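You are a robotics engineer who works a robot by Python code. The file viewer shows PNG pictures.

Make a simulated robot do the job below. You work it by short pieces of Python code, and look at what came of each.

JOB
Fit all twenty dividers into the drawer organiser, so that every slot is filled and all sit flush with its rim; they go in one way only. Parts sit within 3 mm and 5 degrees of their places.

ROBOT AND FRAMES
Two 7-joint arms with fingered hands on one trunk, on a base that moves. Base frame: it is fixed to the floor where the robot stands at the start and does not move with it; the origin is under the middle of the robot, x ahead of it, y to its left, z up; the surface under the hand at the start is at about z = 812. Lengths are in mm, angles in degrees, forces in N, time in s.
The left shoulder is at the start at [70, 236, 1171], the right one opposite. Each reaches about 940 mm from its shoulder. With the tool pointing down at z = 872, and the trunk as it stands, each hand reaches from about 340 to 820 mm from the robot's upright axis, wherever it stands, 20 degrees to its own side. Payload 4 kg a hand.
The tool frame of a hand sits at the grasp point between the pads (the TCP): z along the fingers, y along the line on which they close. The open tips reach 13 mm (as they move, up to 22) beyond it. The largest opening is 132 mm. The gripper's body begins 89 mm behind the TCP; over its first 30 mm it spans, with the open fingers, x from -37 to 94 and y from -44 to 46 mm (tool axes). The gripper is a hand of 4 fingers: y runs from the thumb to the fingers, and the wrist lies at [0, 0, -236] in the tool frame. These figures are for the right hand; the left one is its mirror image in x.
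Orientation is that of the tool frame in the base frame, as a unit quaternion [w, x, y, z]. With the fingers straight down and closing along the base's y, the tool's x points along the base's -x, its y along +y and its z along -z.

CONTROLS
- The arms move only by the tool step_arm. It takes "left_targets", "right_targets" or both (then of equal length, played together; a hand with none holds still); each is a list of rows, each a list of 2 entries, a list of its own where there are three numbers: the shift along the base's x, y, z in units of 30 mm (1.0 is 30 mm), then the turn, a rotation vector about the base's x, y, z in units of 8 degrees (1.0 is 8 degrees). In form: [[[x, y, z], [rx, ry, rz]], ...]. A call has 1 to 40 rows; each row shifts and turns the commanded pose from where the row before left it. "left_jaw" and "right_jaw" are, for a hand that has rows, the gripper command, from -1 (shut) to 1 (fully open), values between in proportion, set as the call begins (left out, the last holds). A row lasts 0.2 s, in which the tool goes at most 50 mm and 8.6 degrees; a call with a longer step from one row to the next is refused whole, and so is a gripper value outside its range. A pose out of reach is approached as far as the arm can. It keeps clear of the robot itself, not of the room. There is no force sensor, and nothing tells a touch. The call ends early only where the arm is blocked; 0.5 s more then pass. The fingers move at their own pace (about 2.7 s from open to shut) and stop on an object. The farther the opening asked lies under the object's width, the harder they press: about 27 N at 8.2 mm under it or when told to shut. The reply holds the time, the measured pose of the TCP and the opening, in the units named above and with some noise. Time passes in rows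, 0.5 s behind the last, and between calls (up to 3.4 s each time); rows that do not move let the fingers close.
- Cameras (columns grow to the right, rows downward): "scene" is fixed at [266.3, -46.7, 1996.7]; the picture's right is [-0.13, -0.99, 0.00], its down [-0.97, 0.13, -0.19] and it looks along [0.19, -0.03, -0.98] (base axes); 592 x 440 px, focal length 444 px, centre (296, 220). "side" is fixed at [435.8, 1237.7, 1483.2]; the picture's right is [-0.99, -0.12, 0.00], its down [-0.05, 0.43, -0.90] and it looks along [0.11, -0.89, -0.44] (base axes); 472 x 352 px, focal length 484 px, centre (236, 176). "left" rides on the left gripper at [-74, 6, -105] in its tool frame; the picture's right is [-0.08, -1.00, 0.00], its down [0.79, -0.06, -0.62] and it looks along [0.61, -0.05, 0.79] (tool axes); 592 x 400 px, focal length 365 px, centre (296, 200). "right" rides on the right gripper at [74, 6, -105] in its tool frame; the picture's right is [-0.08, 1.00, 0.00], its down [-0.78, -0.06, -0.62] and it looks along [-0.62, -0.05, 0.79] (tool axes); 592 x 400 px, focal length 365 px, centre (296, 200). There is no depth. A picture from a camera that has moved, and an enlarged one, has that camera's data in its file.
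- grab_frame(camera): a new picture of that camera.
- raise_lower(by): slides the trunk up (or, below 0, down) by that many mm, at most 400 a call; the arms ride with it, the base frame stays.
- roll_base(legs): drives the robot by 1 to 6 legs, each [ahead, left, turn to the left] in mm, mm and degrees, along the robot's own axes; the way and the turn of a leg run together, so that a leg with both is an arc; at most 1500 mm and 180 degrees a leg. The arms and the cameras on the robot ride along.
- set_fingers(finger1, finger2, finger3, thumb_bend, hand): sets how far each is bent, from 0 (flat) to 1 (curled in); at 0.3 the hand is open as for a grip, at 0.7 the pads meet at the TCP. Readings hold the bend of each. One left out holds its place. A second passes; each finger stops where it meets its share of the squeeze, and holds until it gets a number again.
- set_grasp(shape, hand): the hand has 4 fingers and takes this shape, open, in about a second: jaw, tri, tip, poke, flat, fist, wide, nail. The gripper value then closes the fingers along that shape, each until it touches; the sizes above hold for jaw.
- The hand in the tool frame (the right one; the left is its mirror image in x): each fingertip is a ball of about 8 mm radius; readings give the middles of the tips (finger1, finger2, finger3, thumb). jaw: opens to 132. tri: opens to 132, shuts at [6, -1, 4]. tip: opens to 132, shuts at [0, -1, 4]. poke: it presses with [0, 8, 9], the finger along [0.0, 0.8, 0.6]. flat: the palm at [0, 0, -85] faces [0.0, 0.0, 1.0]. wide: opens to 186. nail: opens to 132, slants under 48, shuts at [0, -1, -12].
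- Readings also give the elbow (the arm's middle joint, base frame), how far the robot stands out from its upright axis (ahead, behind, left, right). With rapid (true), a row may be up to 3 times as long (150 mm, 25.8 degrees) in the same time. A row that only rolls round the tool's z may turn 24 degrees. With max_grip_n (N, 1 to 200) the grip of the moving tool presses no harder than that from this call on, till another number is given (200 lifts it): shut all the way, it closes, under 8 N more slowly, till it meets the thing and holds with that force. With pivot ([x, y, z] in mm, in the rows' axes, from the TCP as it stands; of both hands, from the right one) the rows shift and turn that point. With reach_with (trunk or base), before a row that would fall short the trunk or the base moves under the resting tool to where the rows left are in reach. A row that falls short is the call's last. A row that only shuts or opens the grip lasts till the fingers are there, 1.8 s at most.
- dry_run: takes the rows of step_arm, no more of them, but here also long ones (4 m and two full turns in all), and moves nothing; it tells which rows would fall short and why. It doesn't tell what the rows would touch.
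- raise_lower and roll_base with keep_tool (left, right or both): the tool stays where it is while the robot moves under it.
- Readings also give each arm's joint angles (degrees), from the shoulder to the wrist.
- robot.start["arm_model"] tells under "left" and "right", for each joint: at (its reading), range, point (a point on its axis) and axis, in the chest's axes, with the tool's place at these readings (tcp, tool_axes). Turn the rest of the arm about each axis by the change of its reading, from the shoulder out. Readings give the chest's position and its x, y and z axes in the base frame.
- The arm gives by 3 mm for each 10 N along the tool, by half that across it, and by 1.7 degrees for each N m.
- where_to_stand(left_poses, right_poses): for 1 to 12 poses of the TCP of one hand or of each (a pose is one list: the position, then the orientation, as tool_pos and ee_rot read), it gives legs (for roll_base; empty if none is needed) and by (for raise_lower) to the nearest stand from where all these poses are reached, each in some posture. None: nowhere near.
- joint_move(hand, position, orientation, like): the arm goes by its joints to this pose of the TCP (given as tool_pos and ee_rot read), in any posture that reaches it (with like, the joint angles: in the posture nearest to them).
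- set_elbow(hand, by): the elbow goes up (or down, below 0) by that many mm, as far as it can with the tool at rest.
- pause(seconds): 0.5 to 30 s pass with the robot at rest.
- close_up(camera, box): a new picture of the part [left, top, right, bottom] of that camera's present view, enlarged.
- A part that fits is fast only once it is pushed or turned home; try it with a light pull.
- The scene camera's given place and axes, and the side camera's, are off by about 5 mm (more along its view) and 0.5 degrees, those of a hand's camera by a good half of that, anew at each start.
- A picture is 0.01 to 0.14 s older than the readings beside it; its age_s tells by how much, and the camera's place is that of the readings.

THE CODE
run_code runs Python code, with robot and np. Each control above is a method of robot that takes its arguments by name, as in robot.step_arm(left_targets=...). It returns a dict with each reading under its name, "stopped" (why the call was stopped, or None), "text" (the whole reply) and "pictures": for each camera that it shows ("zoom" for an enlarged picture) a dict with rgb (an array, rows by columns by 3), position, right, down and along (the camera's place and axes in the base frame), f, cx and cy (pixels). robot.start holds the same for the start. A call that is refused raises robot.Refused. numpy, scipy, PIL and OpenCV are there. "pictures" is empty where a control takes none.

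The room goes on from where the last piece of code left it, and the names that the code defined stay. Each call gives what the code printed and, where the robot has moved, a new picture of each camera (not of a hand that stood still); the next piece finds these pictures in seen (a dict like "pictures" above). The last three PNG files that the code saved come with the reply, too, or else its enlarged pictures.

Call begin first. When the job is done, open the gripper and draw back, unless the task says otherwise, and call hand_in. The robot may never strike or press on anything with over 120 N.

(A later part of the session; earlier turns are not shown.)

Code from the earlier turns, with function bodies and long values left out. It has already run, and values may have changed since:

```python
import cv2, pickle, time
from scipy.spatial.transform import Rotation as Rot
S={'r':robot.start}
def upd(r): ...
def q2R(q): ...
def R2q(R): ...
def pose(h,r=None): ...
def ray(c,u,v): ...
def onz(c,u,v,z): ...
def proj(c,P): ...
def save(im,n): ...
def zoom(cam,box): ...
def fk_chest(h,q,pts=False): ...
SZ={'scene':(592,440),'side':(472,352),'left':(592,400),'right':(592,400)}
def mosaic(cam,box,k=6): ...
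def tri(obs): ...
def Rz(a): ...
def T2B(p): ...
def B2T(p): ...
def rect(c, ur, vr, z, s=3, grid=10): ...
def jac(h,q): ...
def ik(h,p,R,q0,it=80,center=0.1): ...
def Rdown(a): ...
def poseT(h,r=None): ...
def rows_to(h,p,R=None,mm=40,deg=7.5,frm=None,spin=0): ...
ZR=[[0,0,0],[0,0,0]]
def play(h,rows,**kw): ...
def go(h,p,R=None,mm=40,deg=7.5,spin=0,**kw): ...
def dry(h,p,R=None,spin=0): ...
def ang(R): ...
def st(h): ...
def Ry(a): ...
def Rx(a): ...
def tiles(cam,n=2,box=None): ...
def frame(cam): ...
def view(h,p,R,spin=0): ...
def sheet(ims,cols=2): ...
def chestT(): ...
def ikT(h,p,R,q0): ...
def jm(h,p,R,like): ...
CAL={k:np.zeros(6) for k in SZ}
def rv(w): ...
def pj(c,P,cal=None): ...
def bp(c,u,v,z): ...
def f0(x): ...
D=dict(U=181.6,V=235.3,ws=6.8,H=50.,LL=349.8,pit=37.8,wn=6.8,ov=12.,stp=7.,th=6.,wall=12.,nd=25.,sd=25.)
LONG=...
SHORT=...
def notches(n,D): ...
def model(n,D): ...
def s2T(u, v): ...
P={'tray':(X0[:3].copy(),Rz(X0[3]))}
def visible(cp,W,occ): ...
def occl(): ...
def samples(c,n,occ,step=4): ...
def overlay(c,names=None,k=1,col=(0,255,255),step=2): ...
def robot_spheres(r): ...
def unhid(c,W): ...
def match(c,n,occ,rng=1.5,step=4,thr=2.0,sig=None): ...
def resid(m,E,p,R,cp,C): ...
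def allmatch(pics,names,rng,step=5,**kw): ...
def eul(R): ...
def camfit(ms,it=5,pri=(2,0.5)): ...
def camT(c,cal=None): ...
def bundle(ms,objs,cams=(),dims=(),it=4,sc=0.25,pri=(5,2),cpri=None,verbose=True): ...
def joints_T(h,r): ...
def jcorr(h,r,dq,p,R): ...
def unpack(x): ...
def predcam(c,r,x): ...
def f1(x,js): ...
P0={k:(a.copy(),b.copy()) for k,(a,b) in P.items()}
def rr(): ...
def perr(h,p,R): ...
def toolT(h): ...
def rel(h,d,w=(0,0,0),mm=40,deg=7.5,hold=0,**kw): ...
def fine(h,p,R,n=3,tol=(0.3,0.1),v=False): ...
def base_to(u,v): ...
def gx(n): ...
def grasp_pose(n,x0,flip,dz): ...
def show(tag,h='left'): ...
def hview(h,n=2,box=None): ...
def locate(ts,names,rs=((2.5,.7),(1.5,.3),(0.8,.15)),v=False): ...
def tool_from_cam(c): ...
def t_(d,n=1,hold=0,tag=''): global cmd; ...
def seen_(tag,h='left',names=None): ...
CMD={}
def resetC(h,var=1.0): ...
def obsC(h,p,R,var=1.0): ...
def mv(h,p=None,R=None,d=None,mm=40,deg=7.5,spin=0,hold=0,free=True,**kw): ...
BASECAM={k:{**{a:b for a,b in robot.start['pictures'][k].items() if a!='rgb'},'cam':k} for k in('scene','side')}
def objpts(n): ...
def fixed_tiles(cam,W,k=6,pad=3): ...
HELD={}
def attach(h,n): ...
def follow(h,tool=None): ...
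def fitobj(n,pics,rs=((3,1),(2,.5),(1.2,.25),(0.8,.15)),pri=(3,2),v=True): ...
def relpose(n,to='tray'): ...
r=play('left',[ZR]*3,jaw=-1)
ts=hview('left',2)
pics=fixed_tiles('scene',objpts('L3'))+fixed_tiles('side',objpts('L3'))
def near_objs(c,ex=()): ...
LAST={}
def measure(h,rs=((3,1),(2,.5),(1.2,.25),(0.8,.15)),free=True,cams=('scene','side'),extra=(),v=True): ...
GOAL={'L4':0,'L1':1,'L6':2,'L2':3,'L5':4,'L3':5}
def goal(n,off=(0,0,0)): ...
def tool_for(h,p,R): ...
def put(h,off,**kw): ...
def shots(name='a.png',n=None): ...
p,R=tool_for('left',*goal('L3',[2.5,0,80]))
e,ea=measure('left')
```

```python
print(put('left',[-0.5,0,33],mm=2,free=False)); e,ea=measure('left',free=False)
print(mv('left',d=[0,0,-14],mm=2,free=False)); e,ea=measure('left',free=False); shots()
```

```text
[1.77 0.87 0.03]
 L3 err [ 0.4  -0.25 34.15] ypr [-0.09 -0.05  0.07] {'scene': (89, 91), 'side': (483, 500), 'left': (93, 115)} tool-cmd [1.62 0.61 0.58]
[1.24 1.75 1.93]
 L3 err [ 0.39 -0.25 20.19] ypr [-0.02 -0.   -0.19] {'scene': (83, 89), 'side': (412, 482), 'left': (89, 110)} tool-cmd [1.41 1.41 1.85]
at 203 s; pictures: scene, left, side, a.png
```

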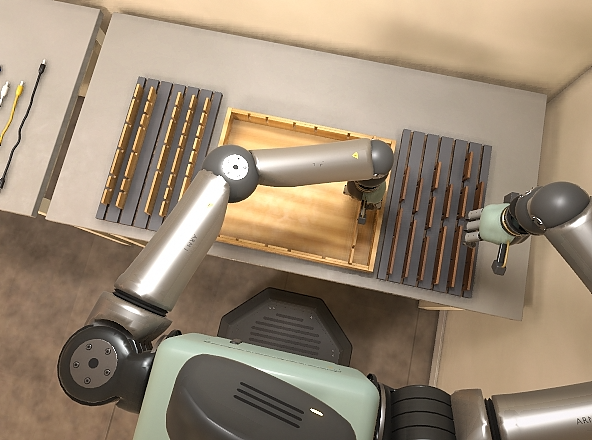

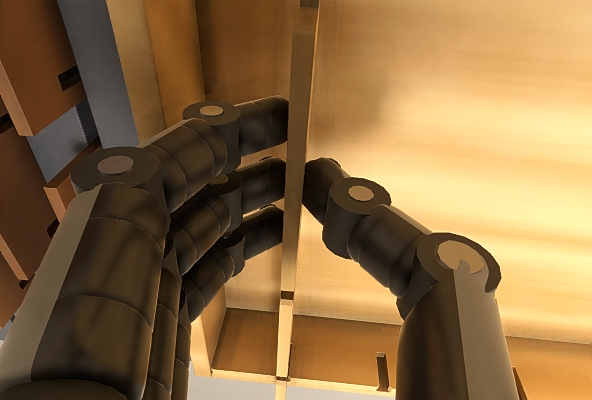

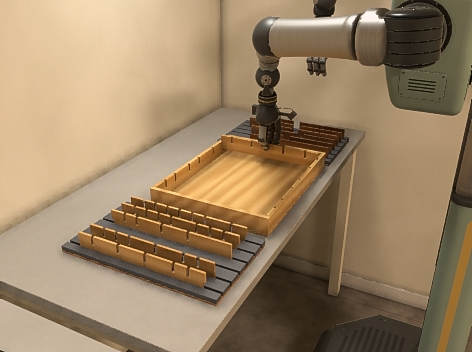

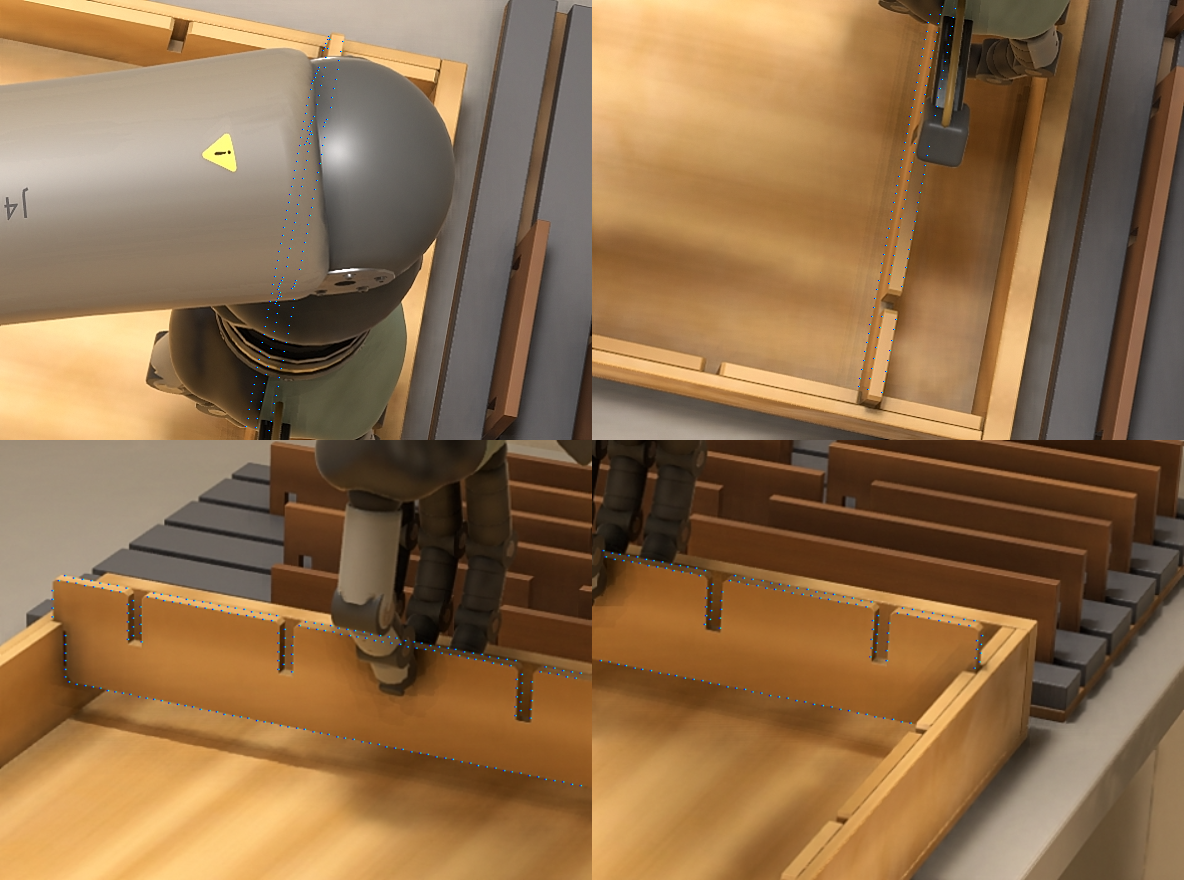

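```python
print(mv('left',d=[0.8,0.8,-21],mm=2.5,free=False)); e,ea=measure('left',free=False)
def release(h,jaw=-0.78,up=70):
    play(h,[ZR]*3,jaw=jaw); HELD.pop(h,None); mv(h,d=[0,0,20],mm=7,free=False); mv(h,d=[0,0,up-20],mm=25)
def check(names,k=6,pri=(2,1)):
    W=np.vstack([objpts(n) for n in names]); pics=fixed_tiles('scene',W,k)+fixed_tiles('side',W,k)
    for rng,s_ in((2,.5),(1.2,.25),(0.8,.15)):
        ms=allmatch(pics,names,rng,step=3); bundle(ms,names,sc=s_,pri=pri,verbose=False)
    for n in names:
        q=(sum(int((np.abs(m['res'])<0.35).sum()) for m in ms if m['n']==n),sum(m['tot'] for m in ms if m['n']==n))
        if n=='tray' or n not in DONE: print(' ',n,'moved',P[n][0]-P0[n][0],eul(P0[n][1].T@P[n][1]),q)
        else: tp,tR=goal(n); print(' ',n,'seat',tR.T@(P[n][0]-tp),eul(tR.T@P[n][1]),q)
    return pics
DONE=[]
if e[2]<2:
    release('left'); DONE.append('L3'); P['L3']=goal('L3')
    mv('left',[596,569,960],Rdown(0)); st('left')
    pics=check(['tray','L3'])
```

```text
[-0.74 -0.22  1.43]
 L3 err [-0.29  0.34  0.13] ypr [-0.01 -0.02  0.04] {'scene': (77, 86), 'side': (438, 469), 'left': (108, 116)} tool-cmd [-2.53  0.    1.37]
left T [597.8 570.9 958.8] a 0.14 z [0. 0.] w 14.6 q [ 106   60 -122   78  -74   11   17] elb [ 321.  592. 1346.] t 213.5
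  tray moved [-0.01  0.   -0.01] [ 0.   -0.01  0.01] (2553, 2612)
  L3 seat [-0.29  0.32  0.2 ] [-0.03  0.    0.06] (1254, 1271)
at 214 s; pictures: scene, left, side, 625_zoom.png, 626_zoom.png, 627_zoom.png
```

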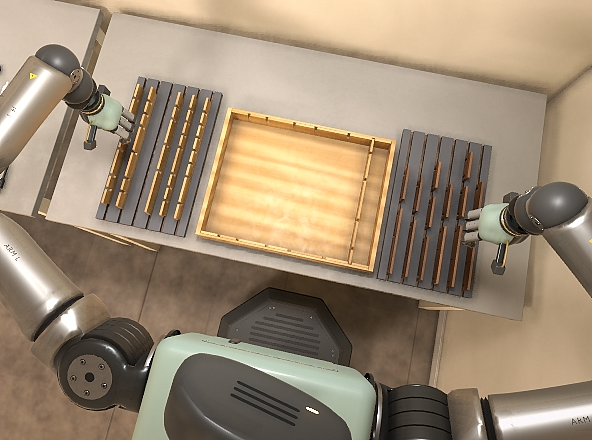

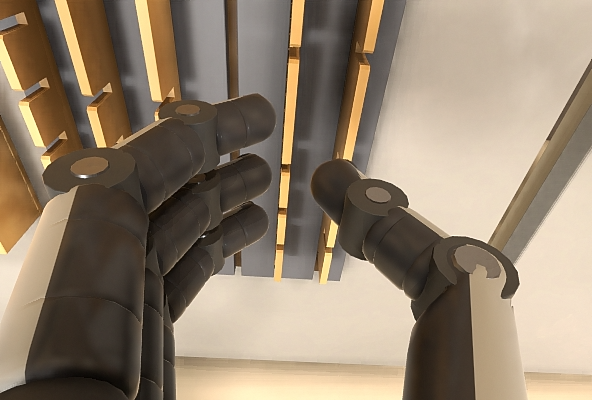

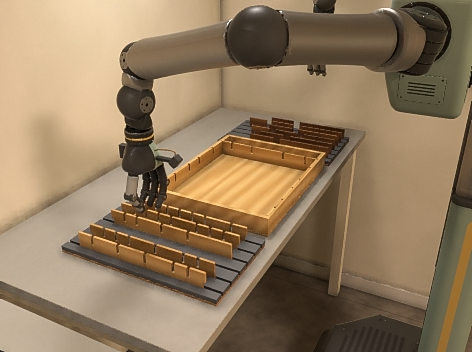

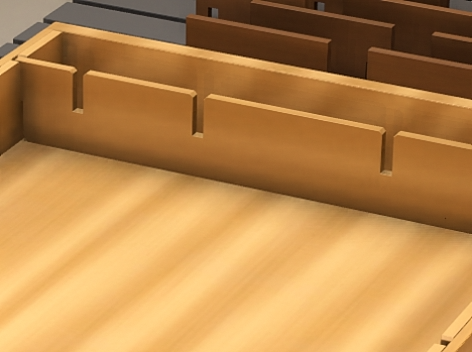

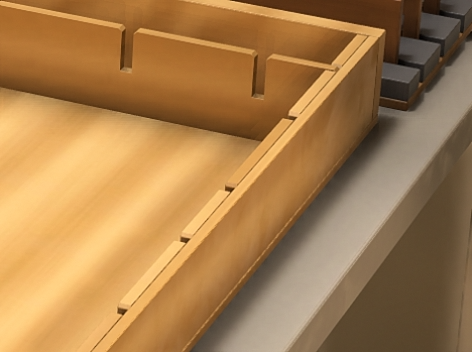

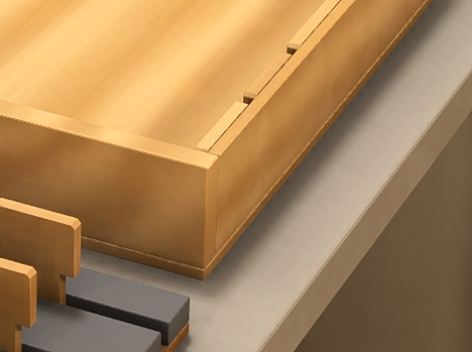

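```python
ROLL={'left':4.5,'right':0.}
def pick(h,n,x0,flip,dz=-4.5,spin=0,lift=80):
    p,R=grasp_pose(n,x0,flip,60); d=dry(h,p,R,spin)
    assert 'every row' in d,d
    mv(h,p,R,spin=spin)
    for z in(25,13):
        p,R=grasp_pose(n,x0,flip,z); mv(h,p,R,mm=15)
        ts=hview(h,1); stat=near_objs(ts[0],[n]); locate(ts,stat); obsC(h,*tool_from_cam(ts[0]),0.8)
    a=P[n][0].copy(); ms=fitobj(n,ts+fixed_tiles('scene',objpts(n))+fixed_tiles('side',objpts(n)),rs=((2,.5),(1,.2)),pri=(1,0.3),v=False)
    assert np.linalg.norm(P[n][0]-a)<2.5,(P[n][0]-a)
    p,R=grasp_pose(n,x0,flip,dz); e=mv(h,p,R,mm=6,free=False); assert np.abs(e).max()<4,e
    r=play(h,[ZR]*3,jaw=-1); w=r[h+'_grip_width']; attach(h,n)
    e1=mv(h,d=[0,0,25],mm=8,free=False); mv(h,d=[0,0,lift-25],mm=15)
    print('pick',n,'e',e,'w',w,S['r'][h+'_grip_width'],'lift e',e1)
    g=HELD[h]; c=np.array([0,-0.6,4]); Q=Rx(ROLL[h]); g['p']=c+Q@(g['p']-c); g['R']=Q@g['R']
    measure(h,v=False); g=HELD[h]; print(' G',g['p'],eul(g['R']),LAST['q']); okq()
def okq(f=0.7):
    q=LAST['q']; a=sum(v[0] for v in q.values()); b=sum(v[1] for v in q.values())
    assert a>f*b and a>60,('poor fit',q)
def carry(h,off,spin=0):
    p,R=tool_for(h,*goal(HELD[h]['n'],off)); d=dry(h,p,R,spin); assert 'every row' in d,d
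    mv(h,p,R,mm=25,deg=6,spin=spin); st(h); measure(h); okq()
def insert_long(h):
    put(h,[2.5,0,63],mm=8); measure(h); okq()
    for i in range(5):
        put(h,[2.5,0,55 if i%2==0 else 58],mm=8); e,ea=measure(h); okq()
        if abs(e[1])<1.3 and abs(ea[0])<0.3 and abs(ea[2])<1: break
    else: raise RuntimeError('not aligned')
    put(h,[2.5,0,47],mm=2,free=False); e,ea=measure(h,free=False)
    assert abs(ea[1])<1 and abs(e[1])<1.2 and e[2]<49.6,'entry'
    put(h,[2.0,0,39],mm=2,free=False); e,ea=measure(h,free=False); assert e[2]<42 and abs(ea[1])<1,'entry2'
    put(h,[-0.3,0,31],mm=2,free=False); e,ea=measure(h,free=False)
    mv(h,d=[0,0,-11],mm=2,free=False); e,ea=measure(h,free=False); assert e[2]<23.5 and abs(ea[1])<1,'step'
    put(h,[0,0,-1],mm=2.5,free=False); e,ea=measure(h,free=False)
    if e[2]>0.8: mv(h,d=[0,0,-2.5],mm=2.5,free=False); e,ea=measure(h,free=False)
    assert e[2]<1.2,'not down'
    n=HELD[h]['n']; release(h); DONE.append(n); P[n]=goal(n)
def thumb(name='a.png'): save(cv2.resize(frame('side')['rgb'],(118,88)),name)
try:
    pick('left','L2',gx('L2'),0); carry('left',[2.5,0,80]); insert_long('left')
finally: shots()
```

```text
pick L2 e [ 0.75  0.05 -0.65] w 2.5 2.5 lift e [-0.46  0.47 -1.05]
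 G [ 3.88 -0.32 -6.45] [  -0.1    -0.27 -176.82] {'scene': (314, 355), 'side': (445, 467), 'left': (104, 104)}
left T [577.6  98.9 929.5] a -0.10 z [ 0.53 -3.05] w 2.1 q [  94   16 -108   93  -70    4   77] elb [ 466.  367. 1323.] t 226.0
 L2 err [ 1.26  2.01 80.08] ypr [ 0.5  -0.99  2.09] {'scene': (43, 46), 'side': (469, 521), 'left': (112, 123)} tool-cmd [-0.56  1.12  0.22]
 L2 err [ 2.36 -1.42 62.48] ypr [-0.21  0.28 -0.23] {'scene': (43, 47), 'side': (481, 523), 'left': (113, 123)} tool-cmd [-1.18 -2.15 -0.42]
 L2 err [ 0.95 -2.59 54.34] ypr [-0.23 -0.11 -0.07] {'scene': (36, 45), 'side': (483, 526), 'left': (108, 124)} tool-cmd [-1.55 -0.99 -0.54]
 L2 err [ 1.71 -1.61 57.33] ypr [-0.2  -0.12 -0.05] {'scene': (40, 46), 'side': (470, 525), 'left': (109, 125)} tool-cmd [ 0.24 -1.9  -1.33]
 L2 err [ 1.88 -1.09 53.31] ypr [0.24 0.02 0.07] {'scene': (41, 47), 'side': (467, 521), 'left': (104, 126)} tool-cmd [0.07 0.16 0.06]
 L2 err [ 2.57  0.63 47.36] ypr [ 0.22 -0.16 -0.05] {'scene': (39, 47), 'side': (481, 522), 'left': (106, 125)} tool-cmd [ 0.84  1.7  -1.3 ]
 L2 err [ 3.93 -2.92 38.81] ypr [-0.45  0.19  5.98] {'scene': (38, 80), 'side': (312, 499), 'left': (111, 209)} tool-cmd [-1.23 -0.76  1.59]
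 L2 err [ 0.54  3.68 31.92] ypr [ 0.31  1.07 -3.69] {'scene': (93, 251), 'side': (431, 505), 'left': (74, 128)} tool-cmd [2.29 0.94 0.65]
 L2 err [-0.91  2.56 23.7 ] ypr [ 0.49 -0.53 -1.82] {'scene': (234, 259), 'side': (470, 501), 'left': (154, 161)} tool-cmd [1.71 0.5  1.81]
Traceback (most recent call last):
  File "code33", line 41, in <module>
    pick('left','L2',gx('L2'),0); carry('left',[2.5,0,80]); insert_long('left')
                                                            ~~~~~~~~~~~^^^^^^^^
  File "code33", line 34, in insert_long
    mv(h,d=[0,0,-11],mm=2,free=False); e,ea=measure(h,free=False); assert e[2]<23.5 and abs(ea[1])<1,'step'
                                                                          ^^^^^^^^^^^^^^^^^^^^^^^^^^
AssertionError: step
at 235 s; pictures: scene, left, side, a.png
```

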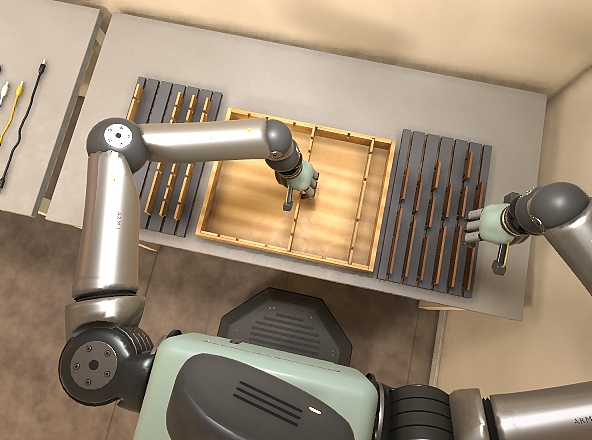

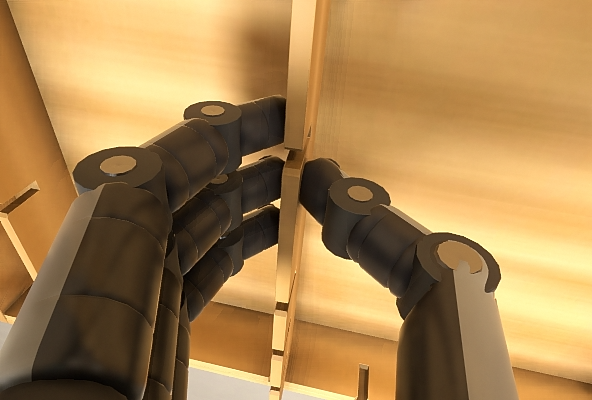

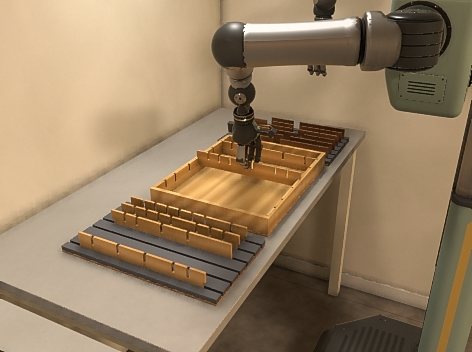

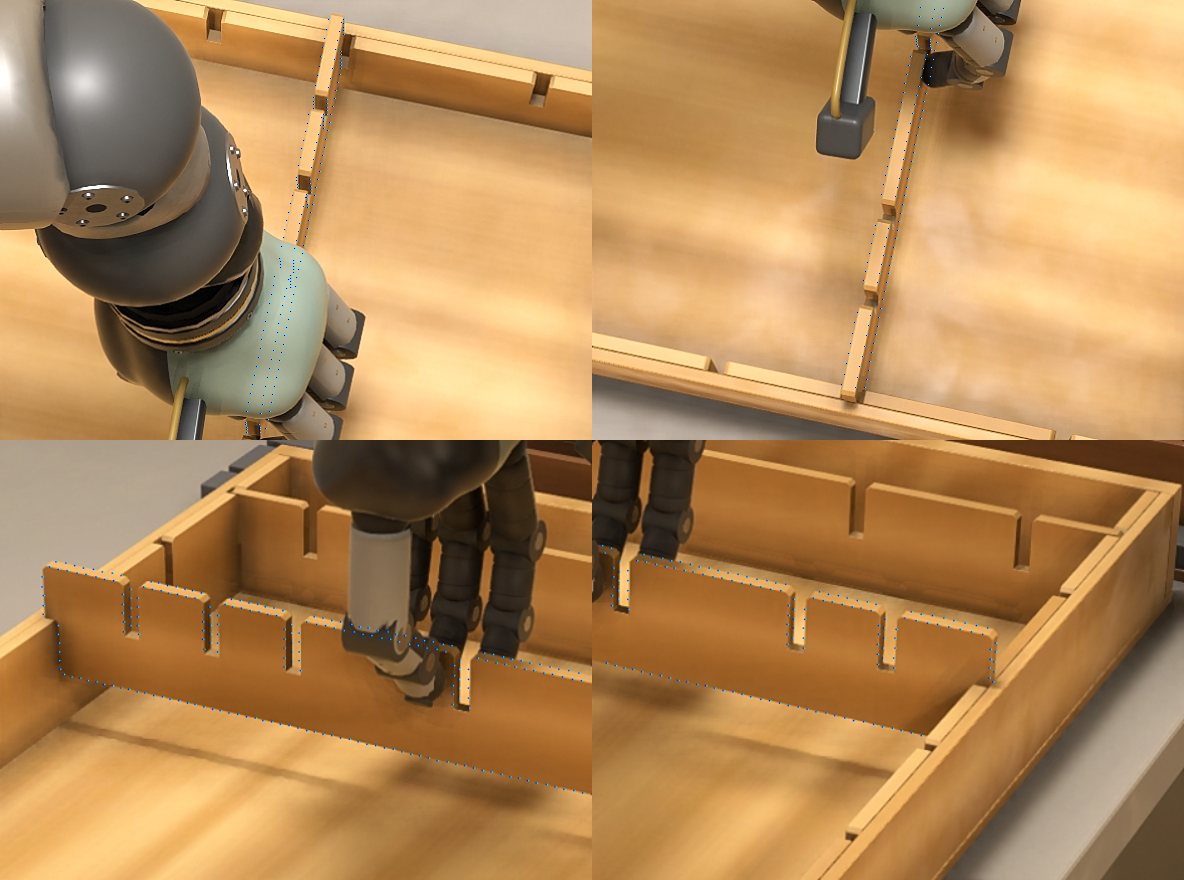

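```python
def score(ms): return sum(float((np.clip(m['g']/8,0.2,1)/(1+(m['res']/0.2)**2)).sum()) for m in ms)
def measure(h,free=True,cams=('scene','side'),extra=(),v=True):
    n=HELD[h]['n']; follow(h); W=objpts(n)
    pics=[t for c in cams for t in fixed_tiles(c,W)]+list(extra); ts=hview(h,2); k=ts[0]['key']
    f=frame(h); f['key']=k; f['r']=rr(); stat=near_objs(f,[n]); keys=[k]+list({e['key'] for e in extra})
    p0,R0=P[n]; c0={a:CAL[a].copy() for a in keys}; best=None
    A=((1.8,.7),(1.5,.4),(1.0,.2),(0.8,.15)); B=((3,1),(2,.5),(1.2,.25),(0.8,.15))
    for roll,rs in((0,A),(0,B),(2.5,A),(-2.5,A),(5,A),(-5,A)):
        c=p0+R0@[0,0,-10]; Rn=R0@Rx(roll); P[n]=(c+Rn@[0,0,10],Rn); CAL.update({a:b.copy() for a,b in c0.items()})
        for rng,s_ in rs:
            ms=allmatch(pics+ts,[n],rng,step=3); m2=allmatch(ts,stat,min(rng,2),step=4)
            if extra: m2+=allmatch(list(extra),[a for a in P if a!=n],min(rng,2),step=5)
            sd=bundle(ms+m2,[n],keys,sc=s_,pri=(3,2),cpri=(0.3,0.03),verbose=False)
        o={}
        for m in ms: o.setdefault(m['c']['cam'],[]).append(m)
        q={k_:(sum(int((np.abs(m['res'])<0.35).sum()) for m in a),sum(m['tot'] for m in a)) for k_,a in o.items()}
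        fr=sum(a for a,b in q.values())/sum(b for a,b in q.values()); s=fr*score(ms)**0.3
        if best is None or s>best[0]: best=(s,P[n],{a:CAL[a].copy() for a in keys},q,sd)
        if fr>0.9 and all(a>0.75*b for a,b in q.values()): break
    s,P[n],cc,q,sd=best; CAL.update(cc)
    p,R=tool_from_cam(f); HELD[h].update(p=R.T@(P[n][0]-p),R=R.T@P[n][1])
    if free: obsC(h,p,R,0.8)
    LAST.update(pics=pics,f=f,q=q,tool=(p,R),n=n,sd=sd[:6])
    tp,tR=goal(n); e=tR.T@(P[n][0]-tp); ea=eul(tR.T@P[n][1])
    if v: print(' %s'%n,e.round(1),'ypr',ea.round(1),' '.join('%s %d/%d'%(a[:2],*b) for a,b in q.items()),'t-c',(p-CMD[h]['p']).round(1))
    return e,ea
print(mv('left',d=[1.5,0,8],mm=3,free=False)); measure('left',free=False)
print(mv('left',d=[0,0,32],mm=4,free=False)); measure('left'); print(HELD['left']['p'],eul(HELD['left']['R']))
check(['tray']); shots()
```

```text
[-0.57 -0.14 -0.21]
 L2 [-1.3  3.2 29.9] ypr [ 0.8 -1.5 -1.7] sc 215/235 si 236/503 le 156/161 t-c [ 0.7 -0.7  0.7]
[-0.94 -0.59  0.09]
 L2 [-0.9  3.2 59.7] ypr [-0.3  0.6 -3.6] sc 224/245 si 479/521 le 117/128 t-c [-1.5 -1.4 -0. ]
[ 6.43 -0.9  -5.16] [  -0.08   -0.33 -172.61]
  tray moved [-0.01  0.01 -0.01] [-0.01 -0.01  0.01] (2052, 2130)
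at 238 s; pictures: scene, left, side, a.png
```

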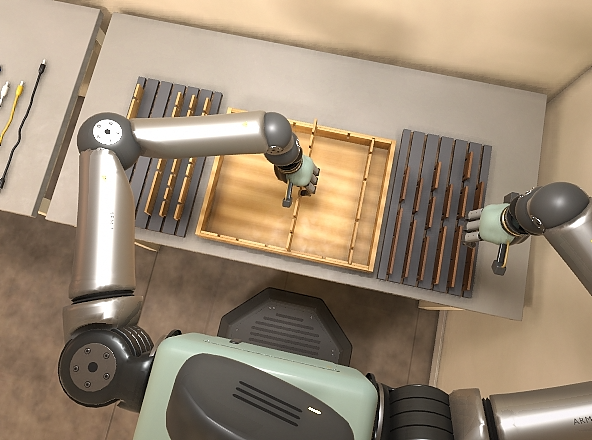

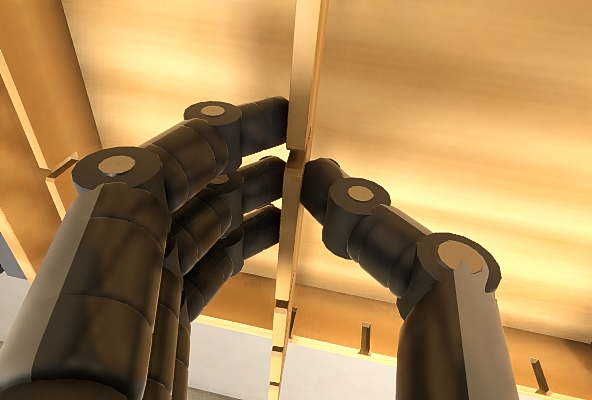

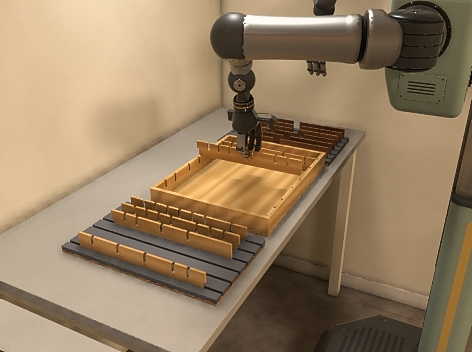

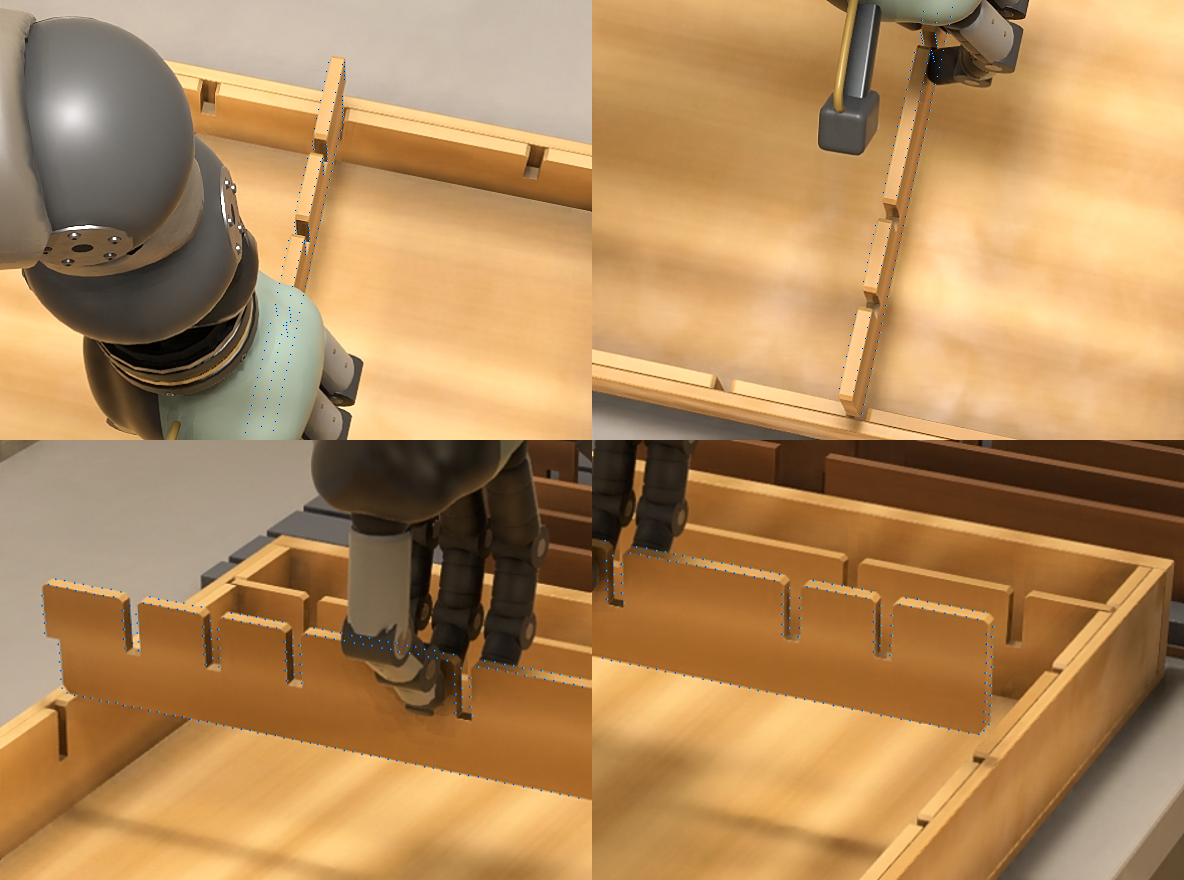

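```python
def ends(e,ea,z=-50):   # lateral error of the lower edge at far and near end
    b=e[1]-z*np.sin(np.radians(ea[2])); y=175*np.sin(np.radians(ea[0])); return b+y,b-y
def insert_long(h):
    n=HELD[h]['n']
    put(h,[2.5,0,63],mm=8); measure(h); okq()
    for i in range(7):
        put(h,[2.5,0,55 if i%2==0 else 58],mm=8); e,ea=measure(h); okq()
        ex=(CMD[h]['p']-tool_for(h,*goal(n,[2.5,0,55]))[0])
        if i>0 and np.abs(ends(e,ea)).max()<1.6 and abs(ea[2])<1 and abs(ex[1])<0.7: break
    else: raise RuntimeError('not aligned')
    tp=lambda off,p0=tool_for(h,*goal(n,[0,0,0]))[0]: p0+P['tray'][1]@np.array(off,float)
    put(h,[2.5,0,46],mm=2,free=False); e,ea=measure(h,free=False)
    assert abs(ea[1])<1 and np.abs(ends(e,ea)).max()<1.3 and e[2]<49,'entry'
    mv(h,tp([1.5,0,38]),mm=2,free=False); e,ea=measure(h,free=False); assert e[2]<41.5 and abs(ea[1])<1,'entry2'
    du=e[0]-LAST['tool'][0][0]+CMD[h]['p'][0]   # where the part would be without scatter
    mv(h,d=[0.2-du,0,-7],mm=2,free=False); e,ea=measure(h,free=False); assert abs(ea[0])<0.35,'far end off'
    mv(h,d=[0,0,-11],mm=2,free=False); e,ea=measure(h,free=False); assert e[2]<23 and abs(ea[1])<0.6,'step'
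    finish_long(h,e)
def finish_long(h,e):
    n=HELD[h]['n']; dz=e[2]-LAST['tool'][0][2]+CMD[h]['p'][2]
    mv(h,d=[0,0,-dz-1.5],mm=2.5,free=False); e,ea=measure(h,free=False)
    if e[2]>0.8: mv(h,d=[0,0,-2.5],mm=2.5,free=False); e,ea=measure(h,free=False)
    assert e[2]<1.2,'not down'
    release(h); DONE.append(n); P[n]=goal(n)
try: insert_long('left')
finally: shots()
```

```text
L2 [ 1.7 -1.7 63.5] ypr [ 0.  -0.4 -0.4] sc 75/80 si 487/525 le 118/129 t-c [ 0.1 -0.6 -1.6]
 L2 [ 2.4 -0.7 54. ] ypr [ 0.1 -0.2  0.1] sc 56/64 si 478/521 le 116/129 t-c [ 1.7 -0.6  0.9]
 L2 [ 3.9 -0.2 59.2] ypr [ 0.  0. -0.] sc 56/66 si 475/518 le 108/121 t-c [1.1 1.1 1.1]
 L2 [ 2.9  0.8 56.2] ypr [ 0.   0.4 -0.1] sc 59/69 si 478/525 le 115/129 t-c [-0.4  0.9 -0.4]
 L2 [ 5.8 -0.5 44.9] ypr [ 0.   0.2 -0.5] sc 31/120 si 279/517 le 107/128 t-c [ 1.3 -2.9  1.6]
 L2 [ 5.6  1.1 37.4] ypr [-0.4  3.2  0.5] sc 61/67 si 319/517 le 121/139 t-c [4.3 1.2 1.9]
Traceback (most recent call last):
  File "code35", line 26, in <module>
    try: insert_long('left')
         ~~~~~~~~~~~^^^^^^^^
  File "code35", line 15, in insert_long
    mv(h,tp([1.5,0,38]),mm=2,free=False); e,ea=measure(h,free=False); assert e[2]<41.5 and abs(ea[1])<1,'entry2'
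                                                                             ^^^^^^^^^^^^^^^^^^^^^^^^^^
AssertionError: entry2
at 244 s; pictures: scene, left, side, a.png
```

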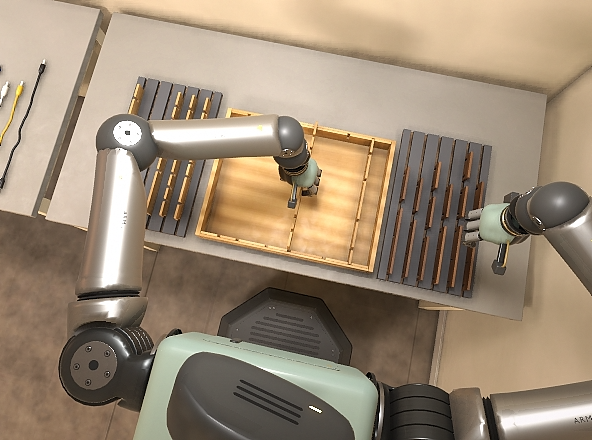

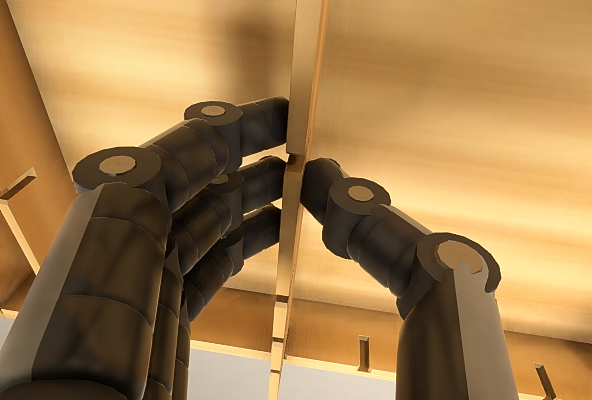

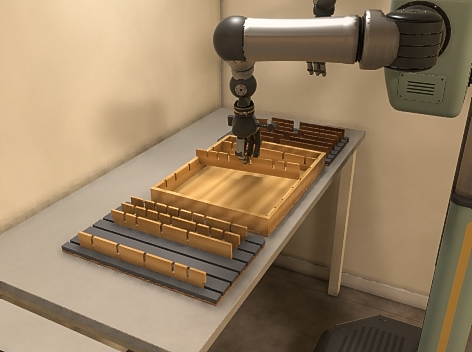

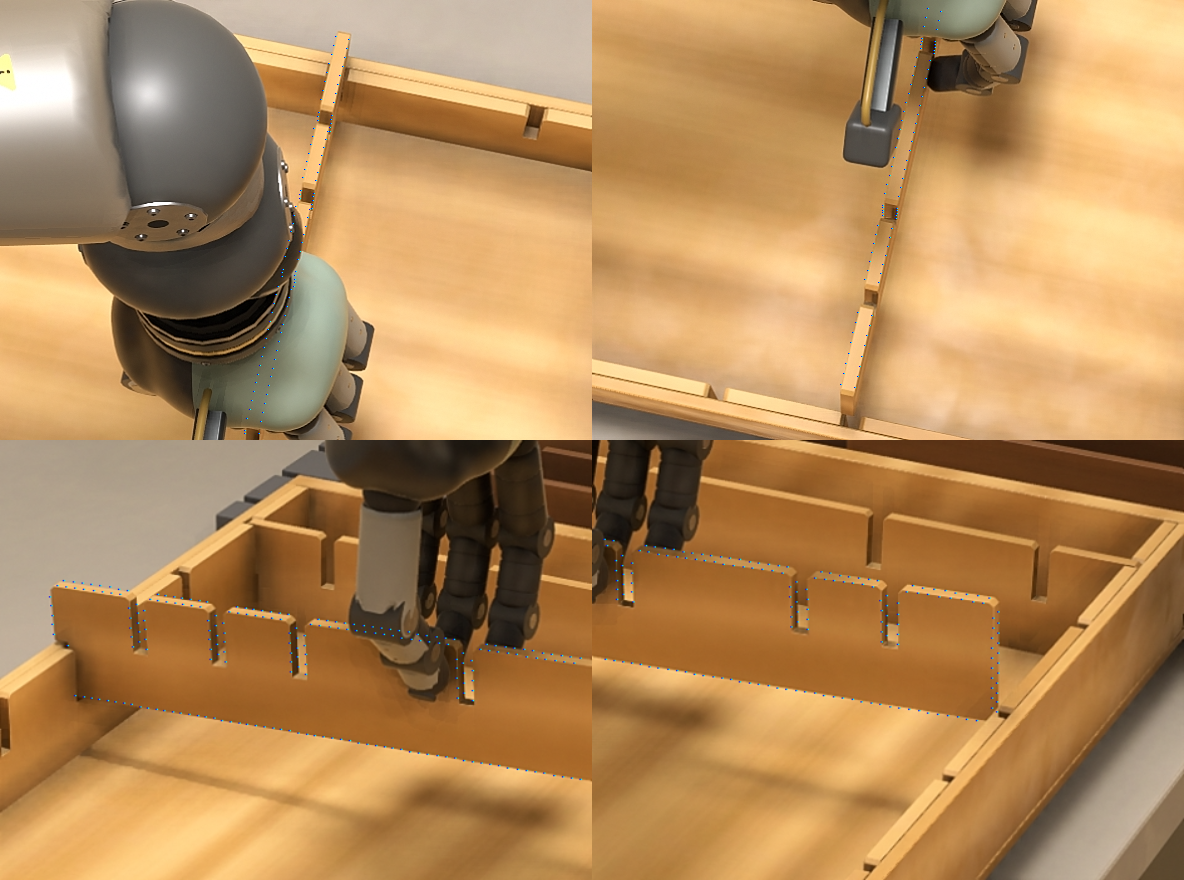

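```python
def measure(h,free=True,cams=('scene','side'),extra=(),v=True):
    n=HELD[h]['n']; follow(h); W=objpts(n)
    pics=[t for c in cams for t in fixed_tiles(c,W)]+list(extra); ts=hview(h,2); k=ts[0]['key']
    f=frame(h); f['key']=k; f['r']=rr(); stat=near_objs(f,[n]); keys=[k]+list({e['key'] for e in extra})
    p0,R0=P[n]; c0={a:CAL[a].copy() for a in keys}; best=None
    A=((1.8,.7),(1.5,.4),(1.0,.2),(0.8,.15)); B=((3,1),(2,.5),(1.2,.25),(0.8,.15))
    for roll,pit,rs in((0,0,A),(0,0,B),(0,1,A),(0,-1,A),(2.5,0,A),(-2.5,0,A),(0,2,A),(0,-2,A),(5,0,A),(-5,0,A),(0,3,B),(0,-3,B)):
        c=p0+R0@[0,0,-10]; Rn=R0@Rx(roll)@Ry(pit); P[n]=(c+Rn@[0,0,10],Rn); CAL.update({a:b.copy() for a,b in c0.items()})
        for rng,s_ in rs:
            ms=allmatch(pics+ts,[n],rng,step=3); m2=allmatch(ts,stat,min(rng,2),step=4)
            if extra: m2+=allmatch(list(extra),[a for a in P if a!=n],min(rng,2),step=5)
            sd=bundle(ms+m2,[n],keys,sc=s_,pri=(3,2),cpri=(0.3,0.03),verbose=False)
        o={}
        for m in ms: o.setdefault(m['c']['cam'],[]).append(m)
        q={k_:(sum(int((np.abs(m['res'])<0.35).sum()) for m in a),sum(m['tot'] for m in a)) for k_,a in o.items()}
        fr=sum(a for a,b in q.values())/sum(b for a,b in q.values()); s=fr*score(ms)**0.1
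        if best is None or s>best[0]: best=(s,P[n],{a:CAL[a].copy() for a in keys},q,sd)
        if fr>0.88 and all(a>0.75*b for a,b in q.values()): break
    s,P[n],cc,q,sd=best; CAL.update(cc)
    p,R=tool_from_cam(f); HELD[h].update(p=R.T@(P[n][0]-p),R=R.T@P[n][1])
    if free: obsC(h,p,R,0.8)
    LAST.update(pics=pics,f=f,q=q,tool=(p,R),n=n,sd=sd[:6])
    tp,tR=goal(n); e=tR.T@(P[n][0]-tp); ea=eul(tR.T@P[n][1])
    if v: print(' %s'%n,e.round(1),'ypr',ea.round(1),' '.join('%s %d/%d'%(a[:2],*b) for a,b in q.items()),'t-c',(p-CMD[h]['p']).round(1))
    return e,ea
measure('left',free=False)
mv('left',d=[0,0,32],mm=4,free=False); measure('left'); print(HELD['left']['p'],eul(HELD['left']['R']),S['r']['left_fingertips'],S['r']['left_grip_width'])
mv('right',[520,-270,930]); 
def rs_(tag):
    global prev
    ts=hview('right',1); locate(ts,list(SHORT)+['tray']); p1,R1=tool_from_cam(ts[0]); c=CMD['right']
    print('%-10s'%tag,'err',(p1-c['p']).round(2),np.degrees(Rot.from_matrix(R1@c['R'].T).as_rotvec()).round(2),'read',(poseT('right')[0]-c['p']).round(2),S['r']['clock'])
def rm(d=(0,0,0),w=(0,0,0),n=1):
    c=CMD['right']; d=np.array(d,float); w=np.array(w,float)
    play('right',[[list(map(float,T2B(d)/n/30)),list(map(float,T2B(w)/n/8))]]*n); c['p']=c['p']+d; c['R']=rv(w)@c['R']
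rs_('0')
for w in[(0.4,0,0),(0.4,0,0),(1,0,0),(-1.8,0,0),(0,1,0),(0,-1,0),(0,0,1),(0,0,-1),(0,0,3),(0,0,-3)]: rm(w=w); rs_(str(w))
for i in range(10): rm(d=[0,0,-0.25]); rs_('z-.25')
shots()
```

```text
L2 [ 5.7  1.  37.1] ypr [-0.5  3.4 -0.1] sc 76/81 si 487/516 le 128/139 t-c [4.5 1.1 1.8]
 L2 [ 2.3  1.9 68.1] ypr [ 0.4  0.4 -0.5] sc 98/106 si 477/525 le 111/126 t-c [ 0.6  0.6 -1.8]
[ 4.39  0.79 -6.93] [  -0.8    -0.57 -173.42] [[-23.1, 8.0, 4.6], [-0.7, 6.9, 5.3], [22.6, 6.7, 4.5], [-0.7, -9.8, 3.4]] 2.2
0          err [-1.07  0.96  1.38] [ 0.05 -0.04 -0.01] read [-0.22  0.71  0.87] 248.2
(0.4, 0, 0) err [-0.2   0.99 -0.37] [ 0.09  0.11 -0.  ] read [-0.77  1.36 -0.03] 248.8
(0.4, 0, 0) err [ 1.13  1.25 -1.04] [-0.06 -0.24 -0.03] read [-0.29  1.21 -0.33] 249.3
(1, 0, 0)  err [-0.39  0.01  0.06] [ 0.05 -0.05 -0.06] read [-0.41  0.96 -0.33] 249.9
(-1.8, 0, 0) err [-0.71  0.19  1.08] [ 0.76 -0.22  0.01] read [0.06 0.81 1.37] 250.3
(0, 1, 0)  err [ 1.57 -0.71  0.41] [ 0.28 -0.29 -0.04] read [ 1.08 -0.85  0.37] 250.8
(0, -1, 0) err [0.67 1.32 0.74] [ 0.14 -0.02  0.02] read [-0.23  1.02  0.17] 251.5
(0, 0, 1)  err [-0.39  0.58  0.1 ] [ 0.19  0.01 -0.62] read [-0.41  0.64  0.47] 252.0
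(0, 0, -1) err [0.46 0.99 0.9 ] [0.29 0.08 0.02] read [-0.64  1.3   0.27] 252.4
(0, 0, 3)  err [0.21 1.51 0.36] [-0.12  0.08 -0.34] read [-0.83  1.23  0.07] 253.0
(0, 0, -3) err [-0.83  1.27  0.86] [ 0.11 -0.1  -0.26] read [-1.27  0.97 -0.03] 253.6
z-.25      err [-0.52  1.36  1.34] [ 0.09 -0.1  -0.25] read [-0.99  1.07  0.42] 253.9
z-.25      err [ 0.03 -0.44  0.75] [ 0.09 -0.08 -0.25] read [ 0.02 -0.27  0.47] 254.3
z-.25      err [ 0.09 -0.53  1.08] [ 0.09 -0.09 -0.24] read [ 0.06 -0.36  0.72] 254.6
z-.25      err [-1.09 -0.69  1.05] [ 0.1  -0.1  -0.24] read [-0.74 -0.22  0.87] 255.0
z-.25      err [-1.23 -0.71  1.25] [ 0.1  -0.09 -0.24] read [-0.83 -0.25  1.12] 255.3
z-.25      err [-0.01 -0.93  2.16] [ 0.1  -0.11 -0.25] read [0.11 0.08 1.87] 255.8
z-.25      err [-0.5  -2.13  1.74] [ 0.09 -0.1  -0.23] read [ 0.66 -1.74  2.12] 256.3
z-.25      err [-0.52 -0.    1.89] [ 0.06 -0.04 -0.26] read [-1.3  -0.42  1.37] 256.8
z-.25      err [-0.67 -2.3   0.73] [ 0.08 -0.09 -0.24] read [-0.57 -0.69  0.22] 257.4
z-.25      err [-0.6  -2.22  0.94] [ 0.08 -0.08 -0.25] read [-0.57 -0.69  0.47] 257.7
at 258 s; pictures: scene, right, left, side, a.png
```

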